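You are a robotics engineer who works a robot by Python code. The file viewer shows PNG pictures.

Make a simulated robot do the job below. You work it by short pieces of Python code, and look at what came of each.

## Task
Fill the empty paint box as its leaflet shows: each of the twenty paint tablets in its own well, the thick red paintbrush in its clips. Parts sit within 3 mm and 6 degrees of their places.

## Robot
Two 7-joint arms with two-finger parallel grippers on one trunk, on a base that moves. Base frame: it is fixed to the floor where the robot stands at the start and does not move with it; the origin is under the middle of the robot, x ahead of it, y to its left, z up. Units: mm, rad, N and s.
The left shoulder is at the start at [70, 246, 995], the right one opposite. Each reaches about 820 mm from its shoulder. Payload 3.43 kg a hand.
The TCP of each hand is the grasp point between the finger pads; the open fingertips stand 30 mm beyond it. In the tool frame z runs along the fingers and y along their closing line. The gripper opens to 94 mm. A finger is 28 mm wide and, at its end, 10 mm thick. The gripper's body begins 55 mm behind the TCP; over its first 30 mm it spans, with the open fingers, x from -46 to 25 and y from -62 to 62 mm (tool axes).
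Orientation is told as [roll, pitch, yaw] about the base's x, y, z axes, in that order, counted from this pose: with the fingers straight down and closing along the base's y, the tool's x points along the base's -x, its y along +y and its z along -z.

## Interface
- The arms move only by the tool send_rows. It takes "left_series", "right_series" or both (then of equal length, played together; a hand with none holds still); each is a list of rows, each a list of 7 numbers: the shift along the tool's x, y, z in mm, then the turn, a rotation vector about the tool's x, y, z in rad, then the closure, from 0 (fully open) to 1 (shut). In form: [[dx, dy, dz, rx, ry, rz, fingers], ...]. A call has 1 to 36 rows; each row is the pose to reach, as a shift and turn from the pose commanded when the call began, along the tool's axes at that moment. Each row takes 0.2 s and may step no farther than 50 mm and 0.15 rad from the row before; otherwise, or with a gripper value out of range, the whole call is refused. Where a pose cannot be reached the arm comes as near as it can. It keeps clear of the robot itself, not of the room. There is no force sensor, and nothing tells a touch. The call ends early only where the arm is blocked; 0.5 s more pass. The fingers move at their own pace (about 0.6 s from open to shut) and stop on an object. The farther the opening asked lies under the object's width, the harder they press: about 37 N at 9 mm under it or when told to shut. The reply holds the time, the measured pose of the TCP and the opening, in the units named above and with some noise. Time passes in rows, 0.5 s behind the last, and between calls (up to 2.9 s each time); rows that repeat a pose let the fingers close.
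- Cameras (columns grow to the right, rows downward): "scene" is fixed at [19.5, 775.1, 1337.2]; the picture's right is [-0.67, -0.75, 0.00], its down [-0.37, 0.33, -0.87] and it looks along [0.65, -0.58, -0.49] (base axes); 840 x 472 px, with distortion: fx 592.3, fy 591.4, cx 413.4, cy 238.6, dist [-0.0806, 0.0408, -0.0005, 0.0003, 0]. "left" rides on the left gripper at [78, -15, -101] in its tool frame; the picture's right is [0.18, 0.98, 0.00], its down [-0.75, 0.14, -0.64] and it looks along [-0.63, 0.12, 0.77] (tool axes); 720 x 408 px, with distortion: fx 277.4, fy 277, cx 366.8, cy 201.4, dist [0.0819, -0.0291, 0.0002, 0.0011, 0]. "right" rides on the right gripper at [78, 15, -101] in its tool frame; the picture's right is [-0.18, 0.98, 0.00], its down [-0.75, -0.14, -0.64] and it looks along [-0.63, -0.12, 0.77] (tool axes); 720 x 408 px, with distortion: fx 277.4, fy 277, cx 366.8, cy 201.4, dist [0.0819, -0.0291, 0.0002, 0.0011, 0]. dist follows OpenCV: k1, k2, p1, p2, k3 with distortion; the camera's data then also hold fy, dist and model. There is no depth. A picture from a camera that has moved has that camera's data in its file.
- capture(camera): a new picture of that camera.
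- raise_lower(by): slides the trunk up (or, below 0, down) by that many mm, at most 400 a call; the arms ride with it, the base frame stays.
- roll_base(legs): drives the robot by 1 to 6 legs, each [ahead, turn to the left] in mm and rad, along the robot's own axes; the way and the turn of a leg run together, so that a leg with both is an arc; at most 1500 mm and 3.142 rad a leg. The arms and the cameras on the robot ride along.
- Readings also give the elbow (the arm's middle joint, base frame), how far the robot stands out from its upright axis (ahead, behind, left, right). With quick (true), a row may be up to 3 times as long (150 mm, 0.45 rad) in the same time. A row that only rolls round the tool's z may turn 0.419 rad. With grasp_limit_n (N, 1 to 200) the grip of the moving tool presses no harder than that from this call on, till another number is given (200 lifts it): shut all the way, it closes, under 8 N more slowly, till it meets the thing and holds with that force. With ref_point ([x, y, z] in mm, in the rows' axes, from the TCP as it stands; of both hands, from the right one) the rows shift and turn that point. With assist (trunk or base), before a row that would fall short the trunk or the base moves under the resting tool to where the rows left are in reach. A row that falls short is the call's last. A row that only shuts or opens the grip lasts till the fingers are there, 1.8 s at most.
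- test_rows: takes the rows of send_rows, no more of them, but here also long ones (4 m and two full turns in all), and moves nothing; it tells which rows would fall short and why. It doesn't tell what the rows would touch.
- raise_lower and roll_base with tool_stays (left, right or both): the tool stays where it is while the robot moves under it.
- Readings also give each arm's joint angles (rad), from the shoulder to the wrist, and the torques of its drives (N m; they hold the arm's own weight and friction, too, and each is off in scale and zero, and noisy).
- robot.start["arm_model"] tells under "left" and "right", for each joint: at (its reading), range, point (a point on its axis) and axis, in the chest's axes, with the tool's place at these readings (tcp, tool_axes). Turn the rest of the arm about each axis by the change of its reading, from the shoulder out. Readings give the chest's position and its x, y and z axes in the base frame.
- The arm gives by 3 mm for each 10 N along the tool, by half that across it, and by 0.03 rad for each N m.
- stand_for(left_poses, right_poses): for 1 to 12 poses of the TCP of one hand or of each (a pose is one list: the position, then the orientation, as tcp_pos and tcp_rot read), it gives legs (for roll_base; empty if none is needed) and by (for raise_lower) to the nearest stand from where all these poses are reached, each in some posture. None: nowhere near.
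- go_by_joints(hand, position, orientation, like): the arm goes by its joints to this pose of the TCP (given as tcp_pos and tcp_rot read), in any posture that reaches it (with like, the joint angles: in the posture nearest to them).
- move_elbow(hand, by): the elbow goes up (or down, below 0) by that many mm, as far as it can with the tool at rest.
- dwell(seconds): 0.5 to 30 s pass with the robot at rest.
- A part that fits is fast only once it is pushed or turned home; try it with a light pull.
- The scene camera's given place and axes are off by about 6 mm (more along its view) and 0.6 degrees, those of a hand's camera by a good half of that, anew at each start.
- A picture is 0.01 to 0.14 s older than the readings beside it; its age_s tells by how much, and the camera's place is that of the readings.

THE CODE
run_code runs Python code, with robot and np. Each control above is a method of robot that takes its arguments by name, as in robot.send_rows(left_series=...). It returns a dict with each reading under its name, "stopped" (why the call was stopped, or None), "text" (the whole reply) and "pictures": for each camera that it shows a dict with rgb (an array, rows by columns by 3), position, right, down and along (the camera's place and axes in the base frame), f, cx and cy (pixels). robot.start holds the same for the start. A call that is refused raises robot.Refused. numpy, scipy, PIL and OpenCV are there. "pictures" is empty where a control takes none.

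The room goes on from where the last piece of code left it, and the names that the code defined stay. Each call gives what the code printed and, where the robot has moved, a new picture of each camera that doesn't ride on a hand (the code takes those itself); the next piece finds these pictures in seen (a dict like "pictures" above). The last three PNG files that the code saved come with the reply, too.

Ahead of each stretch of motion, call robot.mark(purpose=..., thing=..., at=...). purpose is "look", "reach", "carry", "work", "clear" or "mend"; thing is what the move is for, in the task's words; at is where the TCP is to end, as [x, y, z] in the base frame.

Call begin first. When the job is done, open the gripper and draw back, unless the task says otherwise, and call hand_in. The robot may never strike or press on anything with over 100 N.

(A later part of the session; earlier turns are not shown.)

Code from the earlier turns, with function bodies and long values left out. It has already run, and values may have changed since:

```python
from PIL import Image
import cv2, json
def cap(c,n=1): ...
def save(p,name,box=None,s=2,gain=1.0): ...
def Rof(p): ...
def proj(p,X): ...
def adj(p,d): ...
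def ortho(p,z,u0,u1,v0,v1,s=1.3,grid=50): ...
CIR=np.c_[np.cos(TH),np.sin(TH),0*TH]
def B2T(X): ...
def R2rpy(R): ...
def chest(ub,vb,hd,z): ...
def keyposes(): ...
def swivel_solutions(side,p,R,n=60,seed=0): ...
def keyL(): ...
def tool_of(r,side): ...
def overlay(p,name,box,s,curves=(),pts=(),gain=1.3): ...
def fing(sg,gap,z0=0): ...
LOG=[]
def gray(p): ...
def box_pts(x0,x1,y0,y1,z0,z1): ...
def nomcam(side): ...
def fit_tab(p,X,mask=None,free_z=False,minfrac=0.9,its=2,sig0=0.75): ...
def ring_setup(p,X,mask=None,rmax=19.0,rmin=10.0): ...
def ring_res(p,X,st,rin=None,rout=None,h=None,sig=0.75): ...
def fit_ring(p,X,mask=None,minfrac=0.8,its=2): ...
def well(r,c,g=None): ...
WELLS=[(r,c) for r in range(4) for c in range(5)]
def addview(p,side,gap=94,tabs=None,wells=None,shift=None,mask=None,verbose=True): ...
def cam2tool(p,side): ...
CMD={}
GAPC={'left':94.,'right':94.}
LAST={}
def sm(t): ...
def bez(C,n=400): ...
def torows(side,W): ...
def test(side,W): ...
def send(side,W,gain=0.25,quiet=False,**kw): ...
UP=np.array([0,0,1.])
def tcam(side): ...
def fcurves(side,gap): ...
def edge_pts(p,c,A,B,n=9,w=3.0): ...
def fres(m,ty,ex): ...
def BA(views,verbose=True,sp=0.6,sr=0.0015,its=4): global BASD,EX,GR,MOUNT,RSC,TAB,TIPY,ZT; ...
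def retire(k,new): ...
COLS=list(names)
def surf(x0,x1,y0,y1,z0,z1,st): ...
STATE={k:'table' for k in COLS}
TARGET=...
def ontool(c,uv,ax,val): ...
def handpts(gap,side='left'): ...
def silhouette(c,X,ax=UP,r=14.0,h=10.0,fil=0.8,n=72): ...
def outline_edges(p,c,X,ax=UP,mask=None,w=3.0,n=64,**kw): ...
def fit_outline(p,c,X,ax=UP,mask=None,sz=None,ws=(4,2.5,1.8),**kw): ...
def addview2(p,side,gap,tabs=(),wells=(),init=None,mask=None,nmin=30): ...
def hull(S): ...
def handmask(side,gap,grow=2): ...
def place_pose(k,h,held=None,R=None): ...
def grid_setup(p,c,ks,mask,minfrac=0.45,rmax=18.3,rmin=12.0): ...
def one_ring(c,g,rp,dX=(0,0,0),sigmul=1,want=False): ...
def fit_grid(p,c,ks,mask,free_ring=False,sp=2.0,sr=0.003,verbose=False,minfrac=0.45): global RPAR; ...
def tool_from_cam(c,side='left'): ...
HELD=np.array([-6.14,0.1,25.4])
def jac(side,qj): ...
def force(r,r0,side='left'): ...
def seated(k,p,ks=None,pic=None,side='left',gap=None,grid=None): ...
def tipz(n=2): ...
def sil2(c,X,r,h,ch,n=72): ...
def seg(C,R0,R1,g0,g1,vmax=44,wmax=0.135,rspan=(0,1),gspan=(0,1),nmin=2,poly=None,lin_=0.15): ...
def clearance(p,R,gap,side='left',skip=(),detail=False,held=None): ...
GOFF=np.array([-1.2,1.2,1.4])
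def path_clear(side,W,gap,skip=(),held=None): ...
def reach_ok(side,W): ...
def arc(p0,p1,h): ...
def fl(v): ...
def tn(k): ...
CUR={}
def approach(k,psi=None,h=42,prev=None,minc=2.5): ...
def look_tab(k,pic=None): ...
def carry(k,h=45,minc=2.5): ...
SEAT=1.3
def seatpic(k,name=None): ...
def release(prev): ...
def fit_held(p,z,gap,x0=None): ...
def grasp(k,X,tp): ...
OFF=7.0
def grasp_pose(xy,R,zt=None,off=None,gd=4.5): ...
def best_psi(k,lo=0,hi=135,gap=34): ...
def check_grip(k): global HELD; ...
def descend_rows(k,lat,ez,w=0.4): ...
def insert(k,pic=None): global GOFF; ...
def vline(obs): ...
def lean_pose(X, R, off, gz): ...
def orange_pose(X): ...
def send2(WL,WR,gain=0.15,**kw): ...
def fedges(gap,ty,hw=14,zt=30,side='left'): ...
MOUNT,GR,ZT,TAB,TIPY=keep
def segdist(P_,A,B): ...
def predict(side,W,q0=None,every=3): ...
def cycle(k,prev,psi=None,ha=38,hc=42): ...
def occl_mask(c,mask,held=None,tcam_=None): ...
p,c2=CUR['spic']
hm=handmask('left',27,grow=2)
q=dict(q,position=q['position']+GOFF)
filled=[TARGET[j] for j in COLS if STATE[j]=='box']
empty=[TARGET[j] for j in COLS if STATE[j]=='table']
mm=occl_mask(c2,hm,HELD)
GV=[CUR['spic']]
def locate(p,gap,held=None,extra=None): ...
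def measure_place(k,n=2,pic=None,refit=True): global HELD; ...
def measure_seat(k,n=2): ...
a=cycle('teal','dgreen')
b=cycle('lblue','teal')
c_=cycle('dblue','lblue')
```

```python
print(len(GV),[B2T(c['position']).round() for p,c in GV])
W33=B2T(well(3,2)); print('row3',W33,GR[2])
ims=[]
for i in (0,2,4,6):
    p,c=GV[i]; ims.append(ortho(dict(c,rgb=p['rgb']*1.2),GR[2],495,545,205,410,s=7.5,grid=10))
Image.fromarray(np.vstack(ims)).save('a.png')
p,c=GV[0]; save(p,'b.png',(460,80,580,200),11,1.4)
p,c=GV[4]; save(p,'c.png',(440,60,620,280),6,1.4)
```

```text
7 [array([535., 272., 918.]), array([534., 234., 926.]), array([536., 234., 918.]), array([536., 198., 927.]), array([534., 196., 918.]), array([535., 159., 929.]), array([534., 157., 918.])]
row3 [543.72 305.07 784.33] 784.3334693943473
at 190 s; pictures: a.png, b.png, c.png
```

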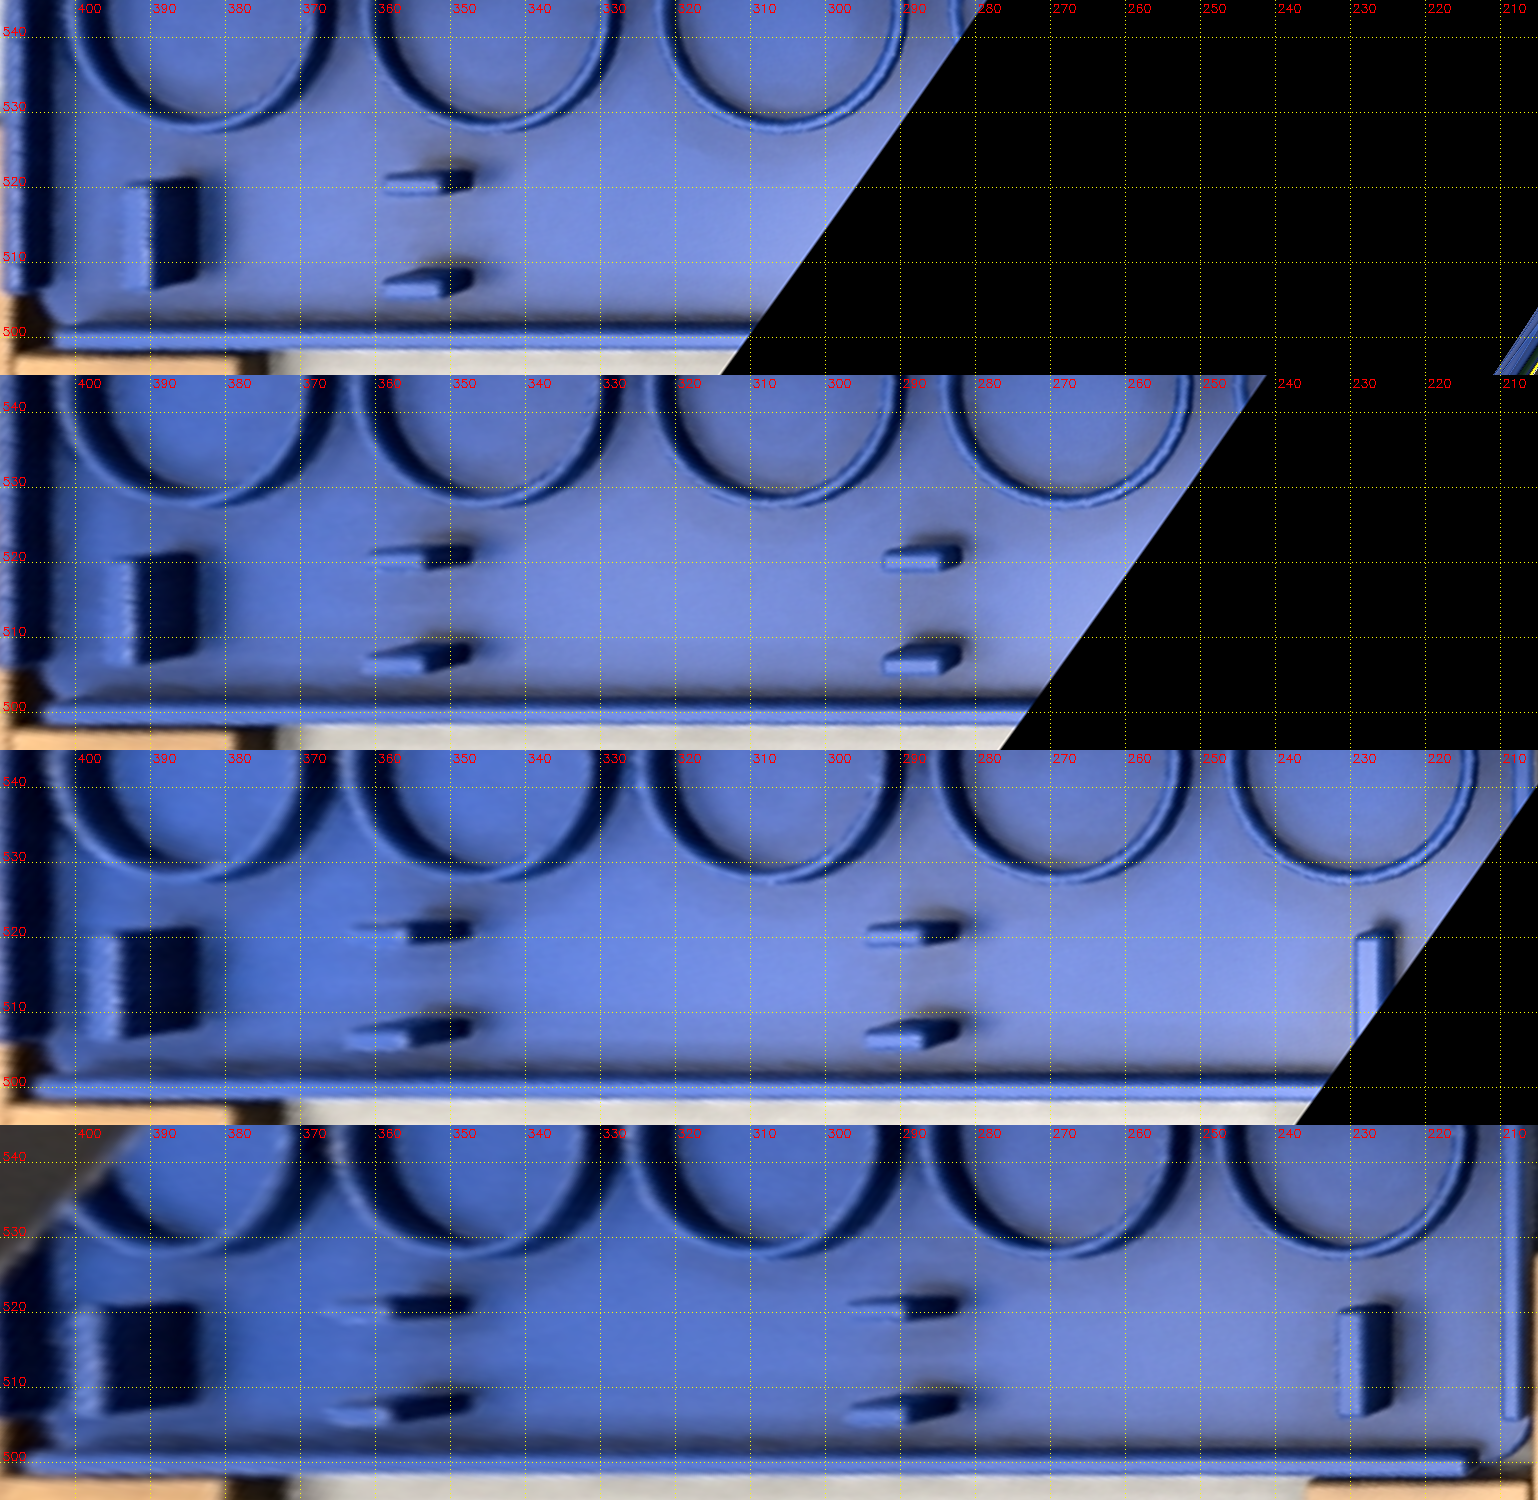

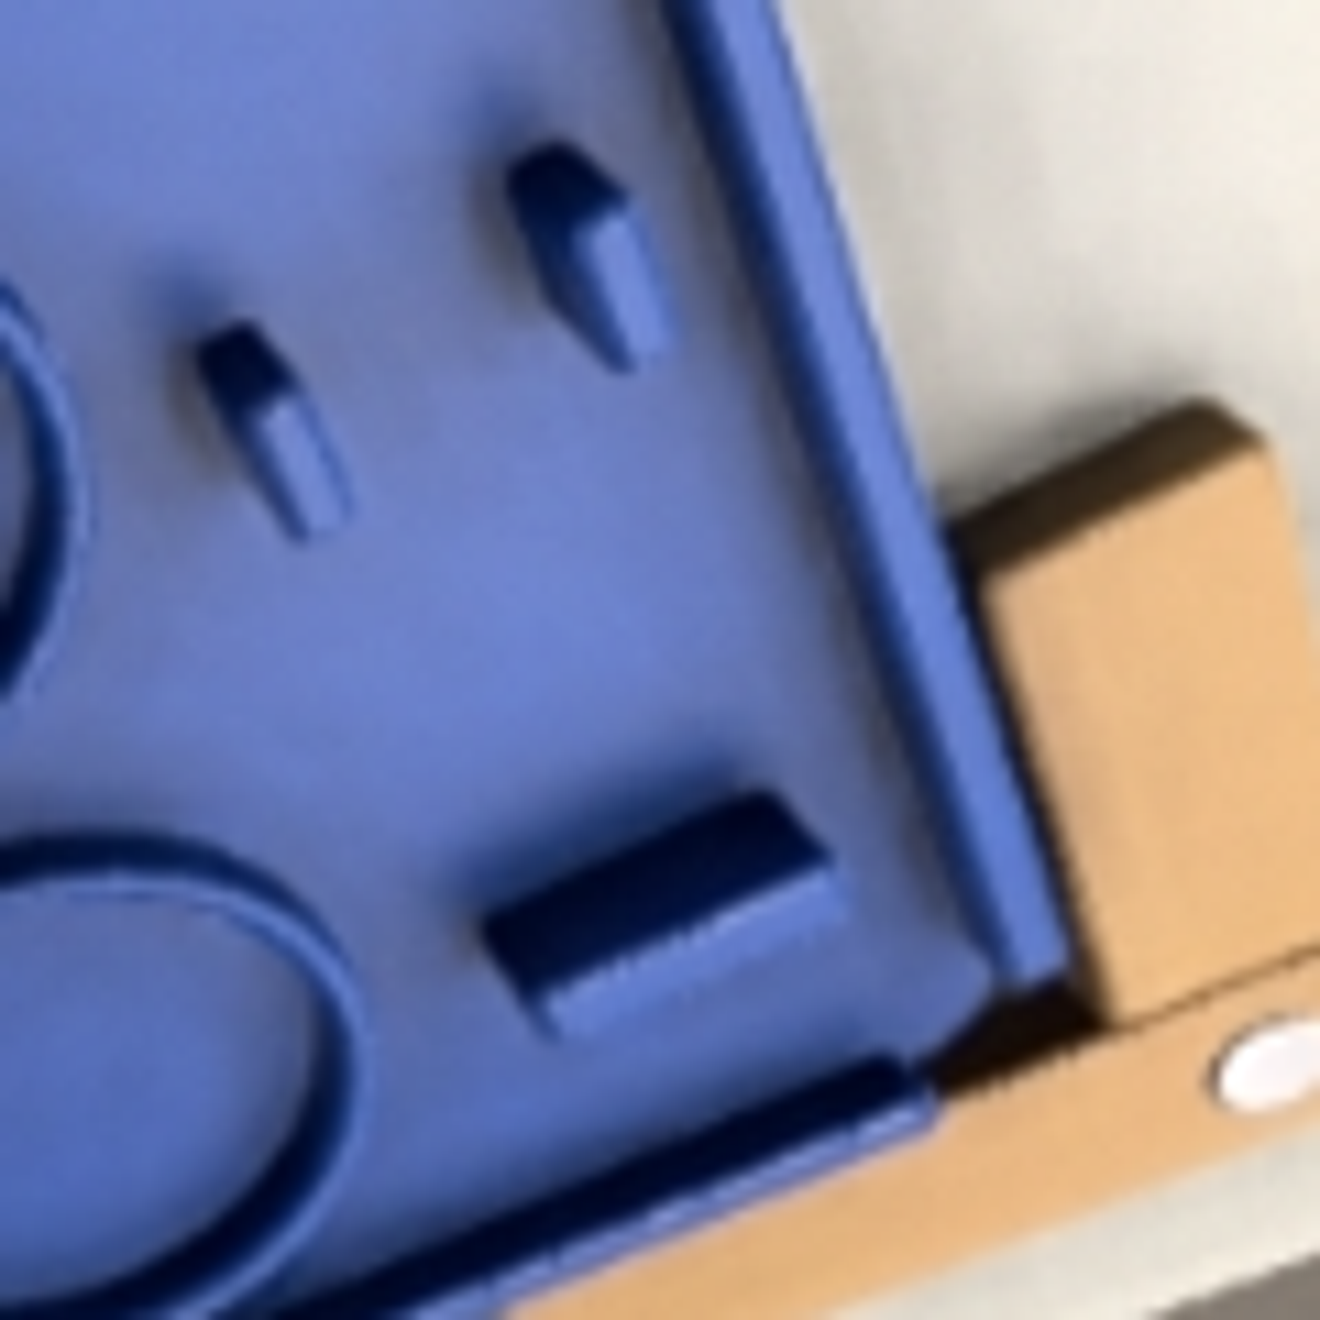

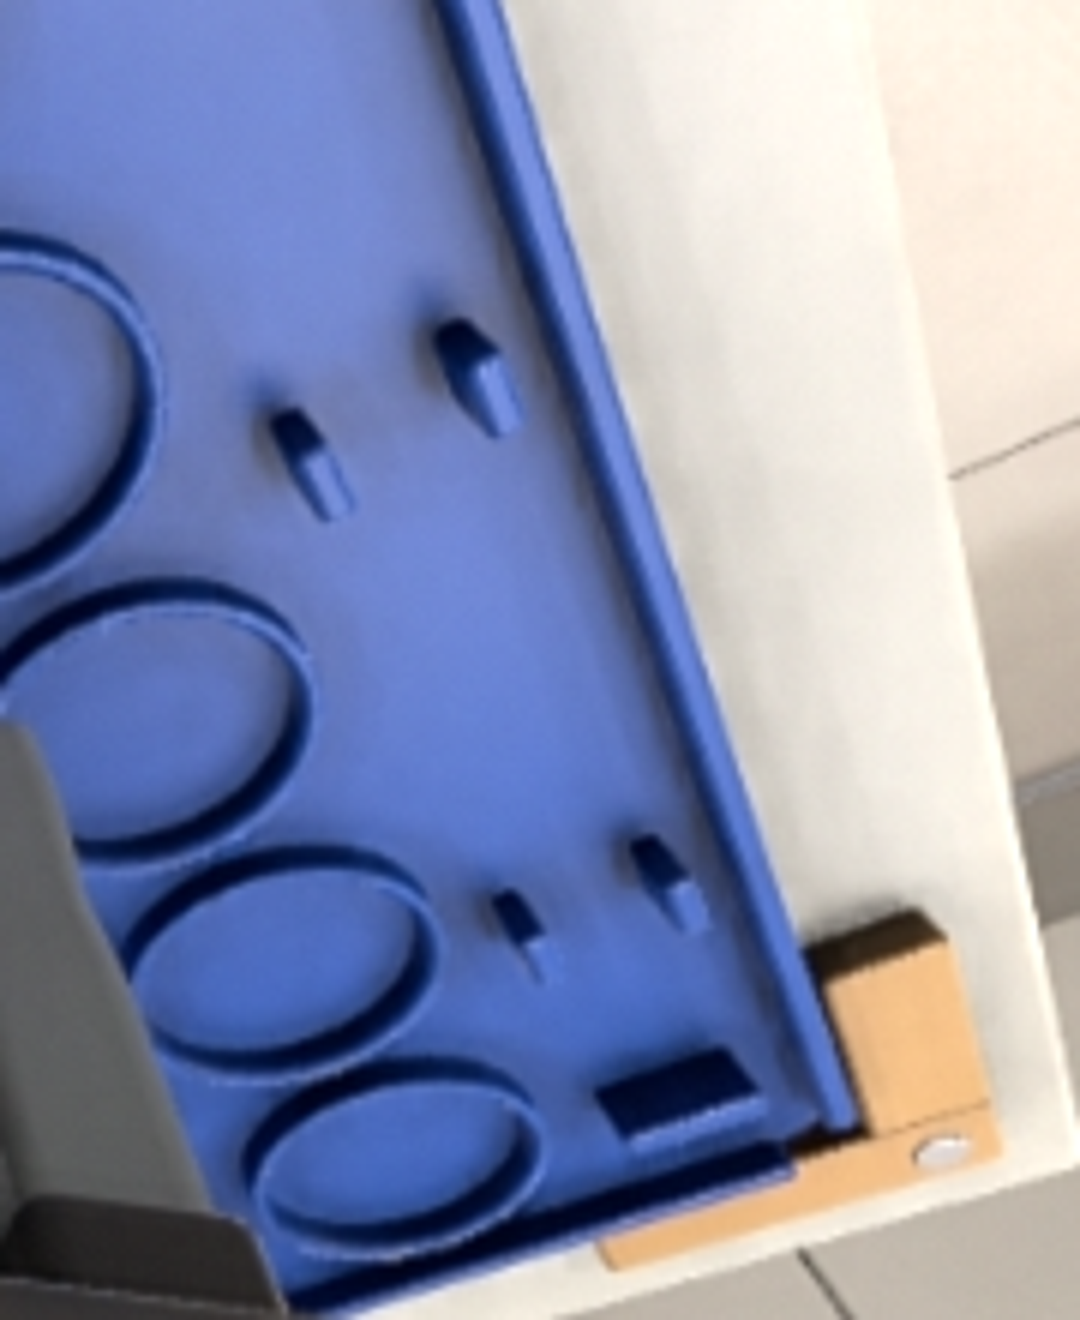

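```python
GDV=3.2
def grasp_pose(xy,R,zt=None,off=None,gd=None):
    zt=ZT if zt is None else zt; off=OFF if off is None else off; gd=GDV if gd is None else gd
    return np.r_[xy[:2],zt]-R@np.array([-off,0,30-gd])
def check_grip(k):
    global HELD
    r=LAST['left']; g=r['left_finger_gap']; assert 25.5<g<28.5, 'bad grip'
    p=cap('left',2); tp,tR=cam2tool(p,'left'); z=0.35*(tp[2]+r['left_tcp_pos'][2])+0.3*CMD['left'][0][2]-ZT
    o=fit_held(p,z,g); HELD=o[0]; STATE[k]='hand'; CUR['gpic']=p
    print(f'  held {HELD} med {o[1]:.2f} n {o[2]}')
    assert abs(HELD[1])<1.2 and -10.8<HELD[0]<-3.0 and 24.5<z<28.0
def descend_rows(k,lat,ez,w=0.4):
    p0,R0_=CMD['left']; dzc=p0[2]-(place_pose(k,SEAT)-GOFF)[2]; dz=(1-w)*dzc+w*(ez-SEAT)
    return [(p0+lat-0.2*dz*UP,R0_,19),(p0+lat-0.6*dz*UP,R0_,19),(p0+lat-(dz+0.2)*UP,R0_,19),(p0+lat-(dz+1.8)*UP,R0_,19),(p0+lat-(dz+0.3)*UP,R0_,19)]
a=cycle('mint','dblue',ha=36); Image.fromarray(a).save('a.png')
p,c=CUR['spic']; save(p,'b.png',(330,80,560,260),6,1.5)
```

```text
mint: psi 45 approach clear ('violet', 7.1, 1)
t=192.5 n=5 T=[662.86 152.06 831.9 ] dp=[ 1.08 -1.38 -0.35] dr=[-1.02  4.9   2.39] gap=33.4 q=[ 2.24  0.18 -0.12  1.91  0.05 -0.37  0.97] elb=[ 532.  162. 1330.] chz=1179.9
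  seen [ 1.87 -0.74] dz 0.2 med 0.23 n 61 col [ 78. 100.  82.] track [ 1.7  -1.13  1.51]
t=194.4 n=5 T=[663.42 153.03 817.  ] dp=[ 0.48 -0.1   0.05] dr=[3.57 0.53 1.4 ] gap=26.4 q=[ 2.19  0.18 -0.11  1.89  0.04 -0.33  0.96] elb=[ 538.  161. 1318.] chz=1179.9
  held [-7.88  0.16 26.77] med 0.18 n 33
  carry clear ('lime', 8.2, 10)
t=196.9 n=10 T=[536.85 374.95 831.8 ] dp=[-2.26 -0.4   1.47] dr=[3.09 1.86 1.4 ] gap=26.4 q=[ 2.59  0.7  -0.73  2.11 -0.26 -0.21  0.44] elb=[ 462.  334. 1347.] chz=1179.9
  hover: held [-7.75  0.07 26.77] med 0.13 rings 13 camfix [0.07 0.95 0.75] | err [-1.62  1.52 11.9 ]
t=198.3 n=5 T=[539.03 374.81 821.6 ] dp=[-0.8   1.3   1.16] dr=[-1.    3.28  3.18] gap=26.4 q=[ 2.54  0.71 -0.7   2.09 -0.26 -0.19  0.45] elb=[ 465.  334. 1339.] chz=1179.9
  seat err [0.1  0.29 2.29] rings 14 camfix [0.09 1.09 1.17]
at 198 s; pictures: scene, a.png, b.png
```

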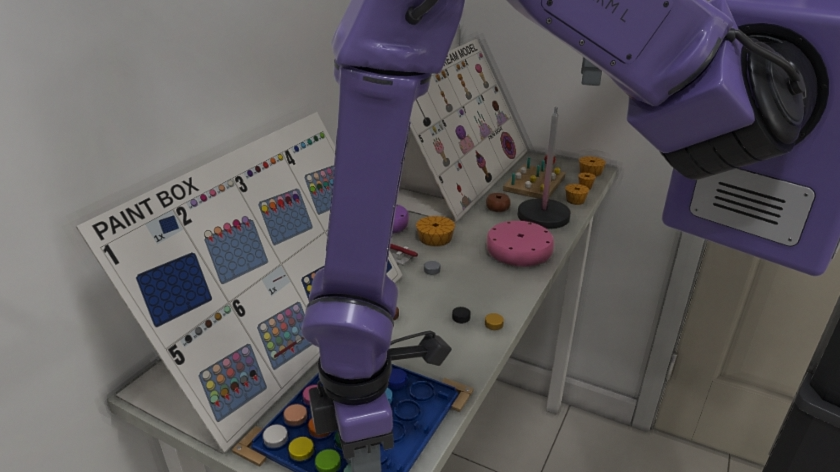

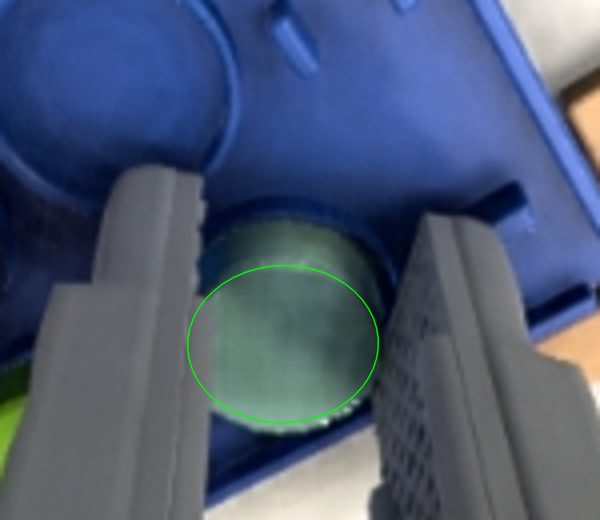

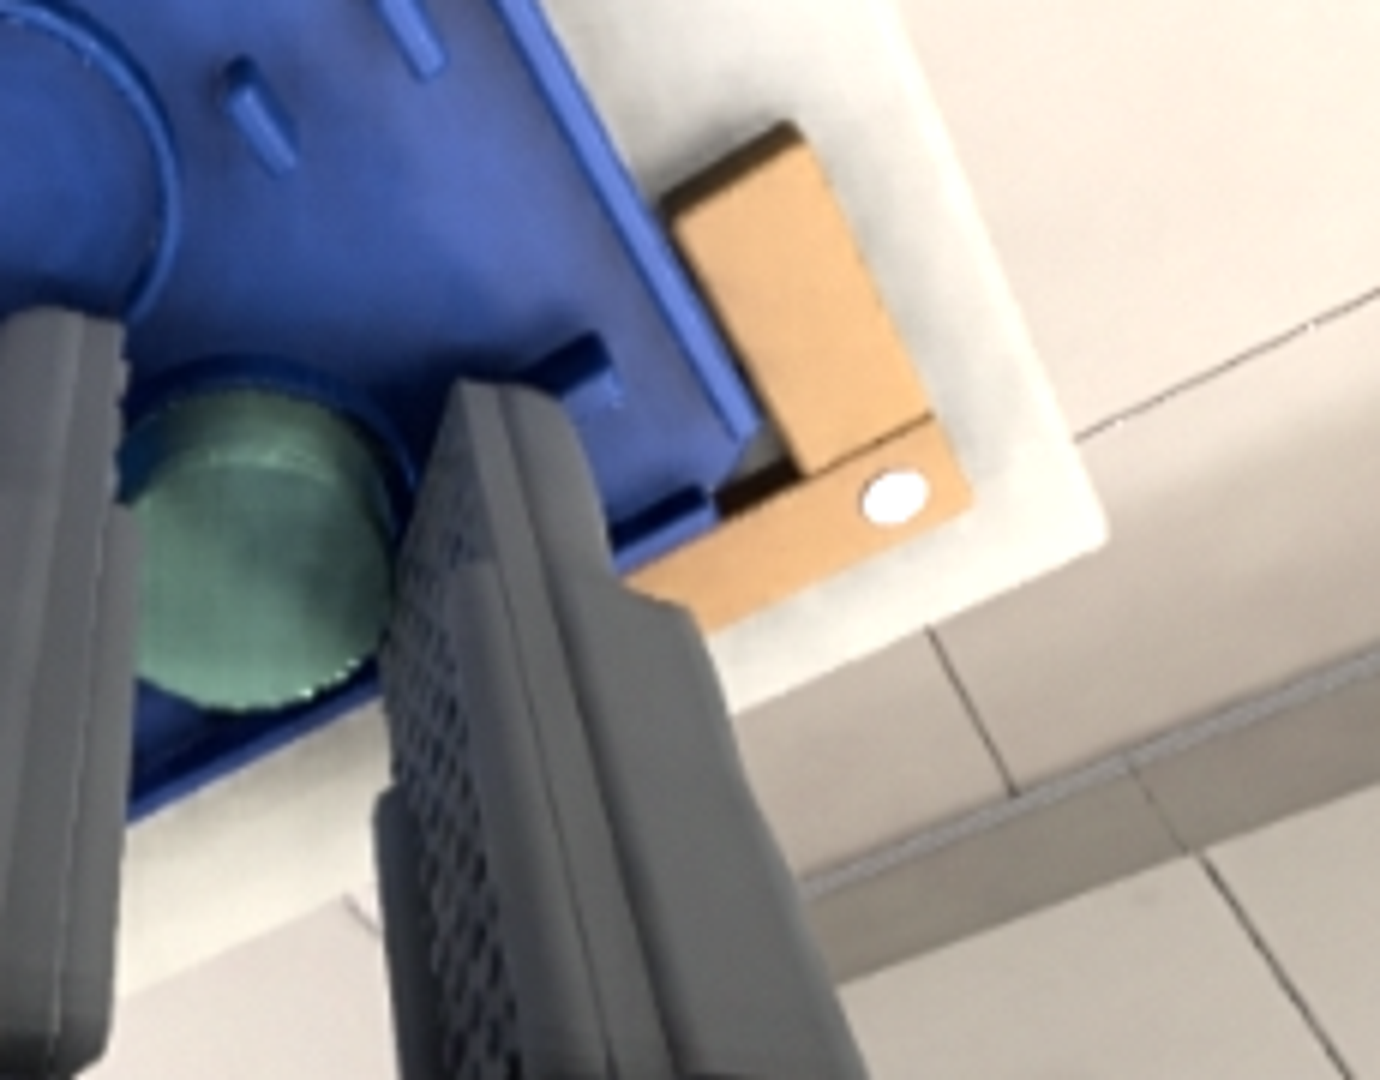

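```python
print(STATE)
print(CMD['left'][0], B2T(CMD['left'][0]) if True else None, GAPC)
```

```text
{'white': 'box', 'violet': 'box', 'grey': 'table', 'pink': 'box', 'maroon': 'box', 'dblue': 'box', 'magenta': 'box', 'teal': 'box', 'lblue': 'box', 'red': 'box', 'yellow': 'box', 'black': 'table', 'brown': 'table', 'ochre': 'table', 'mint': 'hand', 'peach': 'box', 'dgreen': 'box', 'lavender': 'box', 'lime': 'box', 'orange': 'box'}
[381.2  533.8  820.44] [539.34 373.32 820.44] {'left': 19, 'right': np.float64(60.0)}
at 198 s; pictures: none, as the robot has not moved
```

```python
im=cycle('ochre','mint',ha=34,hc=38)
im.save('s_ochre.png') if hasattr(im,'save') else None
```

```text
ochre: psi 45 approach clear ('lime', 7.2, 1)
t=201.9 n=12 T=[509.62  46.28 831.8 ] dp=[-0.07  0.57 -0.45] dr=[-1.7  -3.62  2.4 ] gap=33.5 q=[ 2.34 -0.17  0.17  2.33  0.3   0.01  0.99] elb=[ 488.   60. 1356.] chz=1180.8
  seen [ 0.52 -0.22] dz -0.5 med 0.15 n 53 col [84. 61. 23.] track [ 0.01  0.4  -0.02]
t=203.6 n=5 T=[510.88  47.1  817.3 ] dp=[0.47 2.05 0.05] dr=[-3.51 -2.77  0.4 ] gap=26.4 q=[ 2.28 -0.17  0.16  2.31  0.29  0.05  0.97] elb=[ 500.   58. 1343.] chz=1180.8
  held [-5.58 -0.05 27.17] med 0.12 n 33
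  carry clear ('dgreen', 6.8, 11)
t=206.4 n=11 T=[539.58 337.31 830.  ] dp=[-0.33 -1.18 -0.86] dr=[-2.61 -3.19  0.4 ] gap=26.4 q=[ 2.52  0.62 -0.64  2.18 -0.25 -0.14  0.51] elb=[ 476.  308. 1348.] chz=1178.9
  hover: held [-5.71  0.09 27.17] med 0.16 rings 14 camfix [-0.84  1.12  0.85] | err [-0.58 -0.9   9.94]
t=207.8 n=5 T=[540.89 338.01 823.  ] dp=[ 0.37 -0.32  1.43] dr=[-2.22 -2.71  0.34] gap=26.4 q=[ 2.49  0.64 -0.62  2.16 -0.25 -0.12  0.5 ] elb=[ 482.  311. 1341.] chz=1179.0
  seat err [-0.28  0.42  1.94] rings 14 camfix [-2.17  0.77  1.92]
at 208 s; pictures: scene
```

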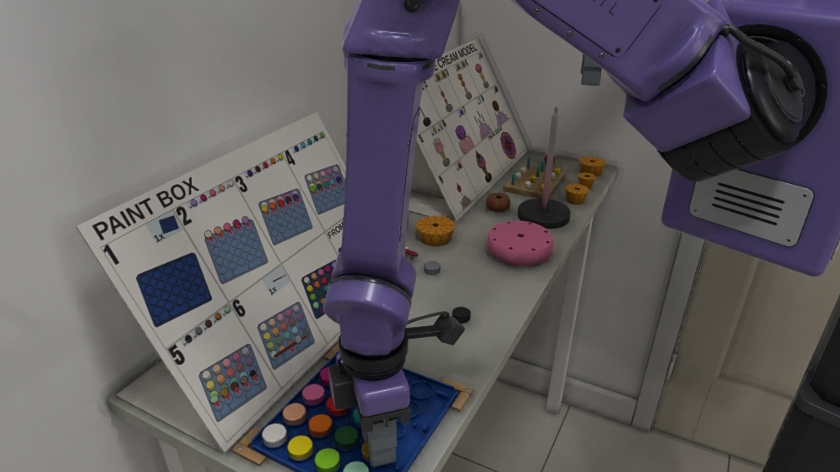

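```python
im=cycle('brown','ochre',ha=34,hc=38)
save(CUR['spic'][0],'s_brown.png') if False else None
```

```text
brown: psi 45 approach clear ('dgreen', 4.1, 1)
t=210.8 n=10 T=[657.06 101.65 831.4 ] dp=[-1.16  1.53 -0.85] dr=[-1.76 -1.38  0.4 ] gap=33.6 q=[ 2.22  0.06 -0.05  1.91  0.11 -0.36  1.04] elb=[ 528.  126. 1330.] chz=1179.2
  seen [ 0.62 -0.05] dz 0.5 med 0.08 n 48 col [50. 30. 22.] track [-1.72  1.44  0.03]
t=212.7 n=5 T=[657.93  98.15 819.  ] dp=[-0.11 -1.01  1.76] dr=[-2.61 -3.19  0.4 ] gap=26.5 q=[ 2.18  0.05 -0.04  1.88  0.11 -0.34  1.04] elb=[ 533.  123. 1320.] chz=1179.0
  held [-7.97 -0.01 28.19] med 0.11 n 33
Traceback (most recent call last):
  File "code73", line 1, in <module>
    im=cycle('brown','ochre',ha=34,hc=38)
  File "code66", line 4, in cycle
    approach(k,psi=psi,prev=prev,h=ha); X,tp=look_tab(k); grasp(k,X,tp); carry(k,h=hc); insert(k); return seatpic(k)
                                                          ~~~~~^^^^^^^^
  File "code48", line 38, in grasp
    send('left',W,gain=0.15,grasp_limit_n=20); check_grip(k)
                                               ~~~~~~~~~~^^^
  File "code70", line 12, in check_grip
    assert abs(HELD[1])<1.2 and -10.8<HELD[0]<-3.0 and 24.5<z<28.0
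           ^^^^^^^^^^^^^^^^^^^^^^^^^^^^^^^^^^^^^^^^^^^^^^^^^^^^^^^
AssertionError
at 213 s; pictures: scene
```

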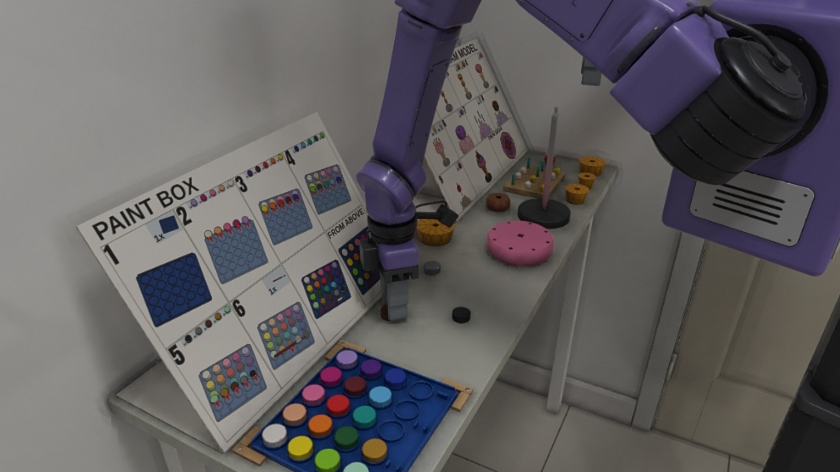

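```python
p=cap('left',3)
overlay(p,'g_brown.png',(270,70,480,240),4,[],gain=1.8)
print(LAST['left']['left_finger_gap'], B2T(CMD['left'][0]) if False else CMD['left'][0])
import inspect
```

```text
26.5 [586.   315.86 817.51]
at 213 s; pictures: g_brown.png
```

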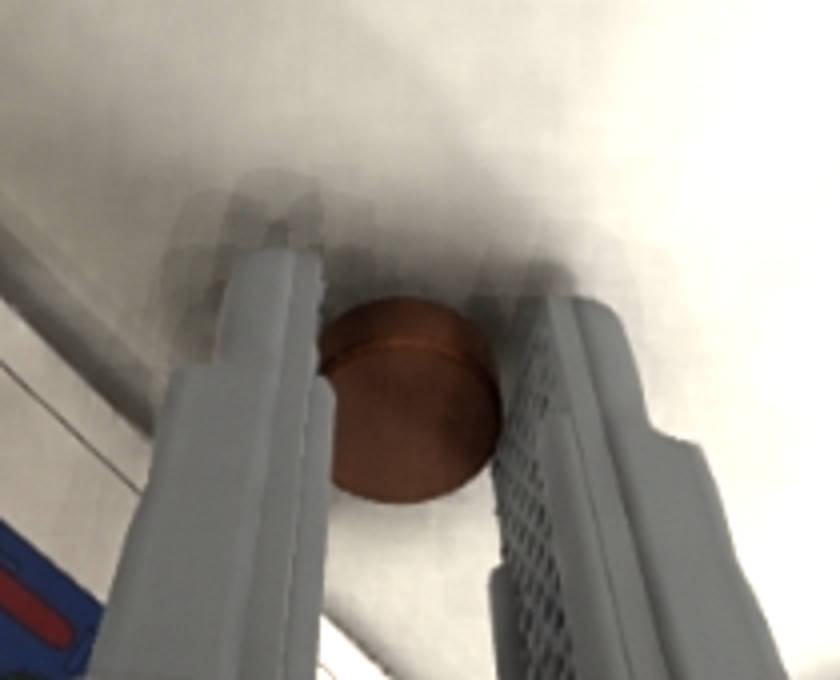

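```python
p0,R0_=CMD['left']
robot.mark(purpose='reach',thing=tn('brown'),at=fl(p0-1.3*UP))
t=p0-1.3*UP
send('left',[(p0,R0_,31.),(t,R0_,31.),(t,R0_,19.)],gain=0.15,grasp_limit_n=20); check_grip('brown')
```

```text
t=214.0 n=3 T=[657.95  99.1  817.5 ] dp=[-0.4   0.04  1.29] dr=[ 1.35 -2.18  0.33] gap=26.5 q=[ 2.17  0.05 -0.04  1.88  0.11 -0.34  1.04] elb=[ 537.  124. 1319.] chz=1179.0
  held [-7.87  0.12 26.76] med 0.07 n 33
at 214 s; pictures: scene
```

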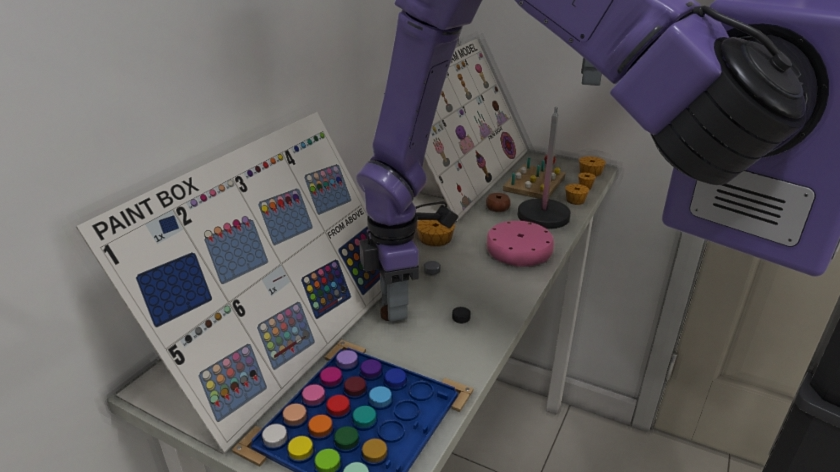

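```python
carry('brown',h=38); insert('brown'); save(CUR['spic'][0],'s_brown.png') if False else None
im=seatpic('brown','s_brown.png')
```

```text
carry clear ('teal', 8.2, 9)
t=216.4 n=9 T=[539.6 296.6 829.2] dp=[ 1.46 -1.41 -1.3 ] dr=[ 0.9  -0.43 -1.6 ] gap=26.5 q=[ 2.46  0.52 -0.53  2.25 -0.21 -0.07  0.56] elb=[ 492.  281. 1351.] chz=1179.0
  hover: held [-7.95  0.27 26.76] med 0.13 rings 12 camfix [-1.06  0.4   0.49] | err [-0.03 -1.12 10.55]
t=217.6 n=5 T=[540.16 298.74 818.9 ] dp=[ 1.02  0.45 -2.09] dr=[ 0.77 -0.36  0.64] gap=26.5 q=[ 2.42  0.54 -0.52  2.23 -0.21 -0.05  0.56] elb=[ 498.  280. 1343.] chz=1179.0
  seat err [0.37 0.07 1.32] rings 12 camfix [-1.31  0.6   0.72]
at 218 s; pictures: scene, s_brown.png
```

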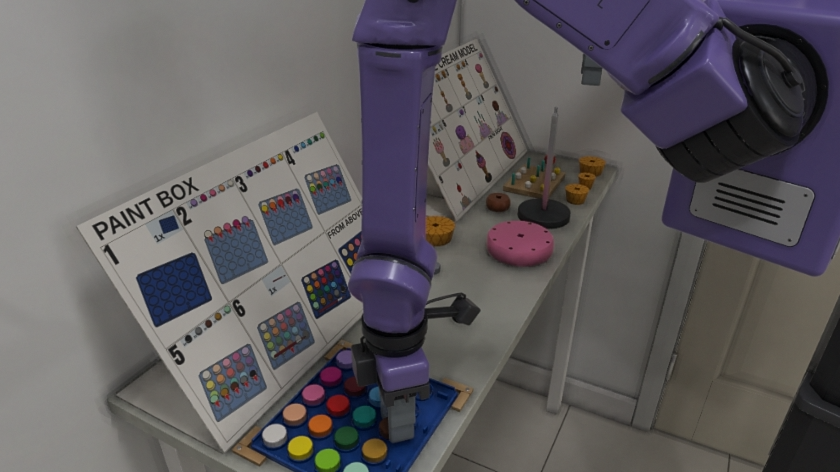

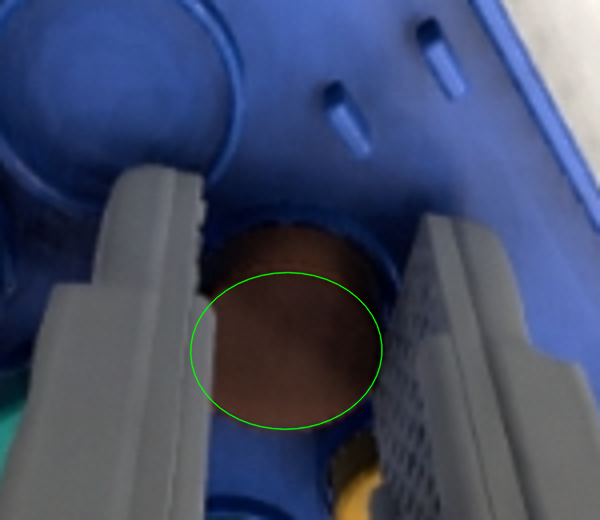

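```python
release('brown'); approach('grey',prev='brown',h=34); X,tp=look_tab('grey')
BV=[]
pg=cap('left',4); BV.append(pg); save(pg,'grey_view.png')
print(CUR['psi'])
```

```text
grey: psi 45 approach clear ('teal', 6.3, 1)
t=221.3 n=13 T=[659.15 -43.84 833.8 ] dp=[ 0.98 -0.39  1.55] dr=[-0.9   0.43 -0.6 ] gap=33.5 q=[ 2.17 -0.28  0.1   1.69  0.29 -0.53  1.33] elb=[ 501.   27. 1312.] chz=1179.4
  seen [ 1.06 -0.34] dz 0.6 med 0.20 n 61 col [55. 52. 54.] track [ 1.04 -0.28  1.84]
45
at 221 s; pictures: scene, grey_view.png
```

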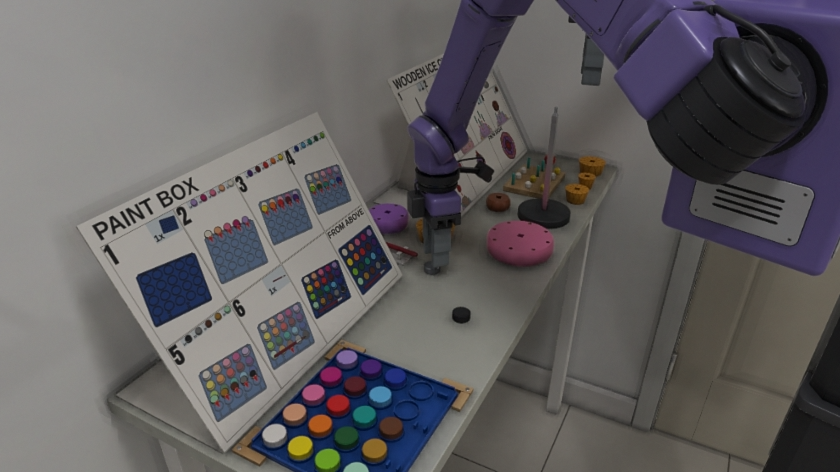

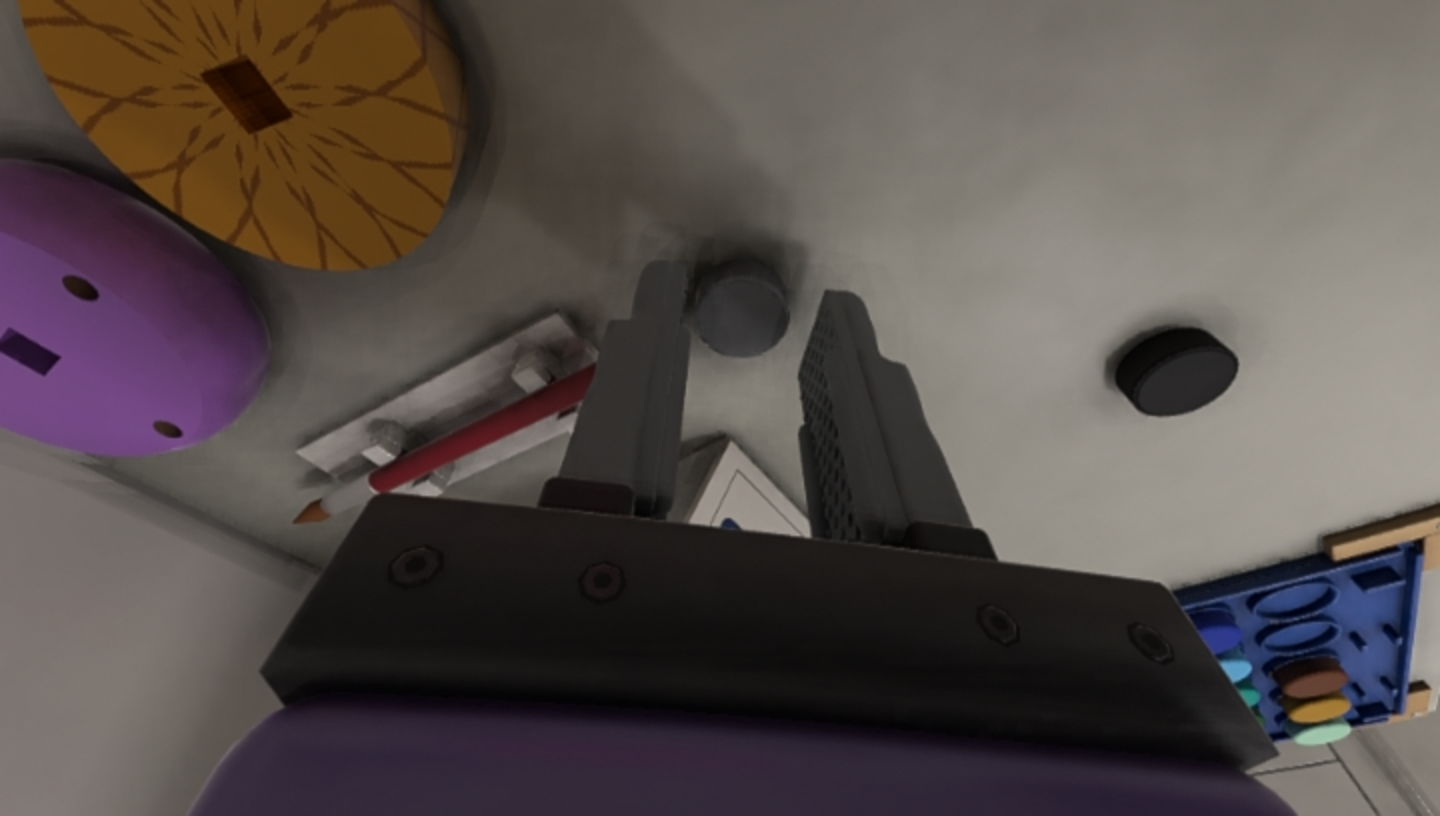

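```python
grasp('grey',X,tp)
pg=cap('left',4); BV.append(pg)
ps=cap('scene',4); BS=[ps]
overlay(BV[0],'bv0.png',(135,140,315,275),6,[],gain=1.8)
overlay(BV[1],'bv1.png',(115,140,315,275),6,[],gain=1.8)
```

```text
t=223.5 n=5 T=[659.04 -44.75 818.  ] dp=[ 0.75 -1.14  1.12] dr=[-1.76 -1.38 -0.6 ] gap=26.6 q=[ 2.12 -0.28  0.09  1.67  0.28 -0.5   1.32] elb=[ 504.   27. 1300.] chz=1179.4
  held [-6.59  0.1  27.19] med 0.22 n 34
at 223 s; pictures: scene, bv0.png, bv1.png
```

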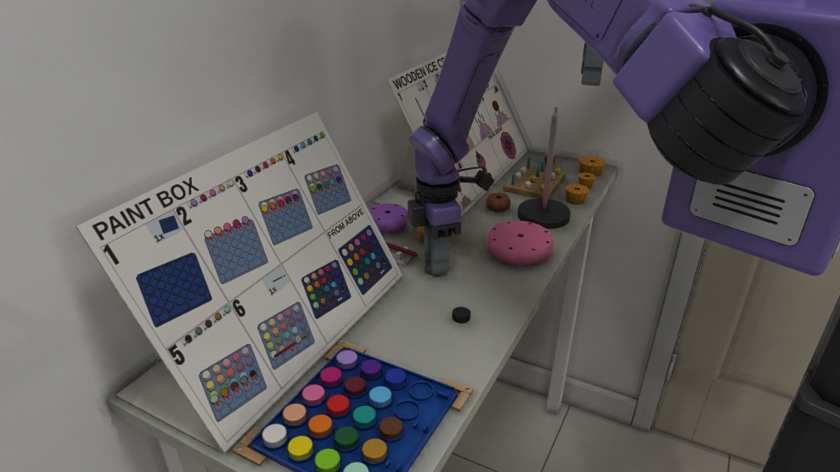

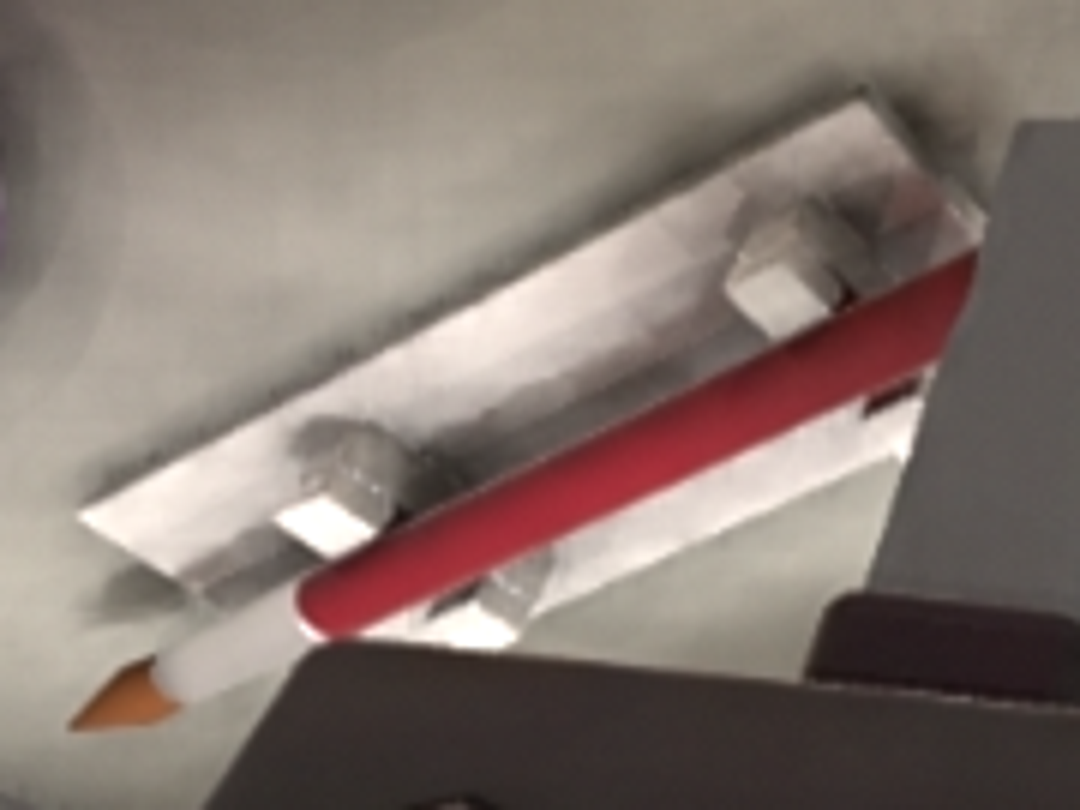

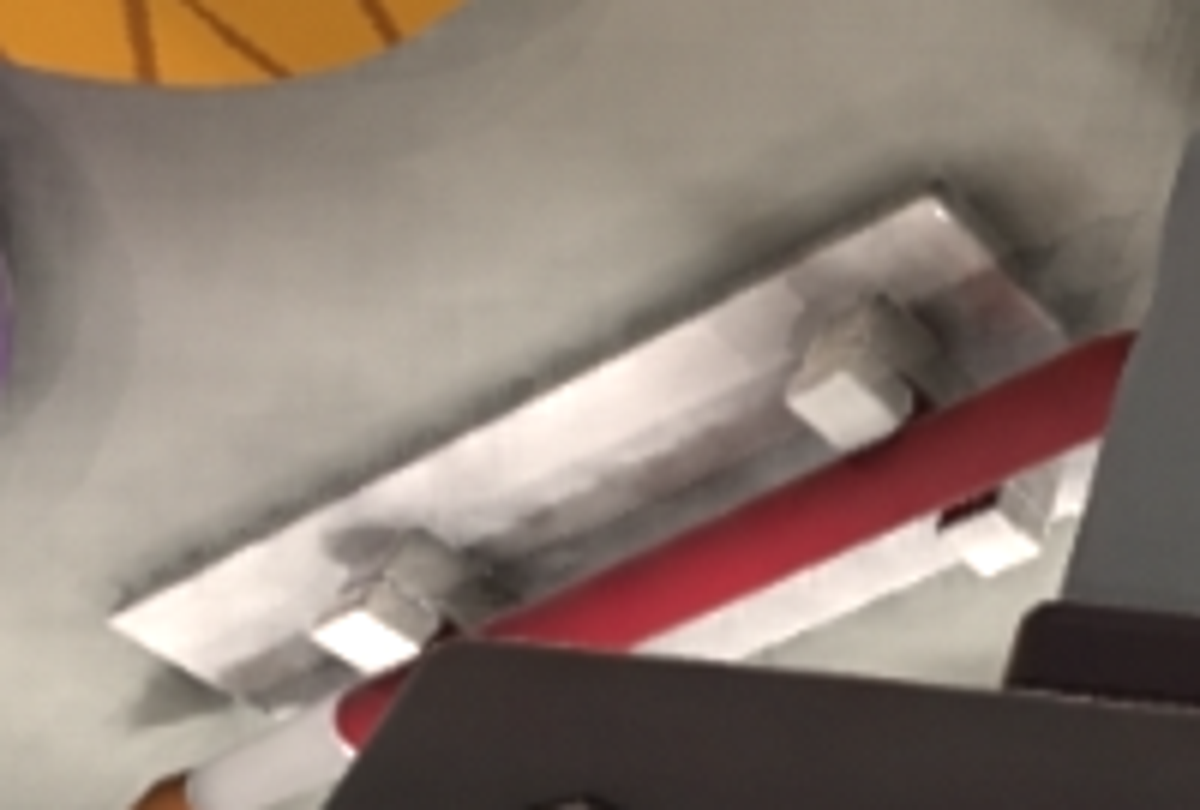

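```python
carry('grey',h=38); insert('grey'); im=seatpic('grey','s_grey.png')
```

```text
carry clear ('lblue', 7.5, 12)
t=226.3 n=12 T=[540.56 263.21 833.5 ] dp=[0.15 2.04 2.42] dr=[-1.76 -1.38 -2.6 ] gap=26.6 q=[ 2.43  0.43 -0.44  2.29 -0.15 -0.04  0.61] elb=[ 504.  254. 1357.] chz=1179.4
  hover: held [-6.64  0.25 27.19] med 0.25 rings 9 camfix [-1.37  1.18  0.68] | err [-0.44  1.48 13.13]
t=227.5 n=5 T=[538.86 261.16 822.7 ] dp=[-1.04  0.24  1.97] dr=[ 3.88 -1.5  -1.21] gap=27.1 q=[ 2.38  0.44 -0.42  2.28 -0.16 -0.    0.61] elb=[ 511.  251. 1345.] chz=1179.4
  seat err [-1.64 -0.28  3.11] rings 8 camfix [-0.98  0.06  0.37]
Traceback (most recent call last):
  File "code79", line 1, in <module>
    carry('grey',h=38); insert('grey'); im=seatpic('grey','s_grey.png')
                        ~~~~~~^^^^^^^^
  File "code51", line 16, in insert
    assert e[2]<SEAT+1.3 and np.linalg.norm(e[:2])<1.8, 'not seated'
           ^^^^^^^^^^^^^^^^^^^^^^^^^^^^^^^^^^^^^^^^^^^
AssertionError: not seated
at 228 s; pictures: scene
```

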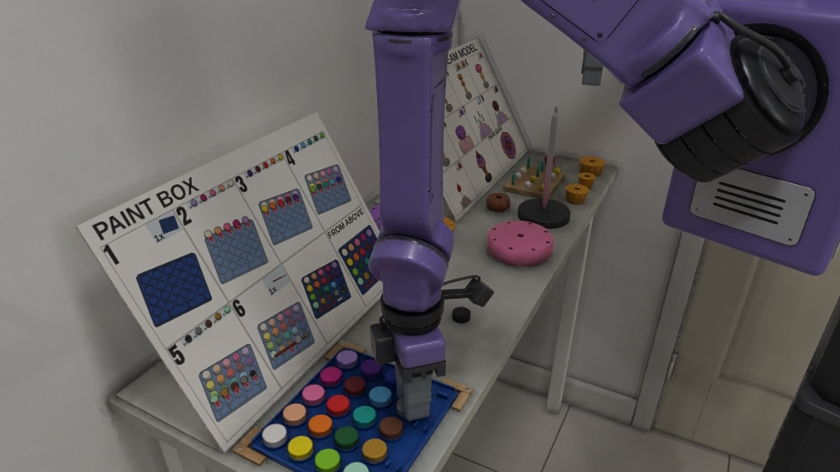

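```python
e,p,c2=measure_seat('grey',4); CUR['spic']=(p,c2)
X=well(*TARGET['grey'])
o=fit_held(p,HELD[2],LAST['left']['left_finger_gap']); print(o[:3])
tp,tR=tool_from_cam(c2); print(tp, force(LOG[-1],LOG[-2]))
overlay(p,'s_grey.png',(300,90,450,220),7,[proj(c2,X+CIR*12.8+12.5*UP),proj(c2,X+CIR*15.5+4.2*UP)],gain=2.2)
overlay(p,'s_grey0.png',(300,90,450,220),7,[],gain=2.5)
```

```text
seat err [-1.63 -0.28  3.11] rings 8 camfix [-0.98  0.07  0.38]
(array([-7.15,  0.41, 27.19]), 0.2752871429071426, 34)
[416.93 428.79 824.62] [1.2  0.5  3.72]
at 228 s; pictures: s_grey.png, s_grey0.png
```

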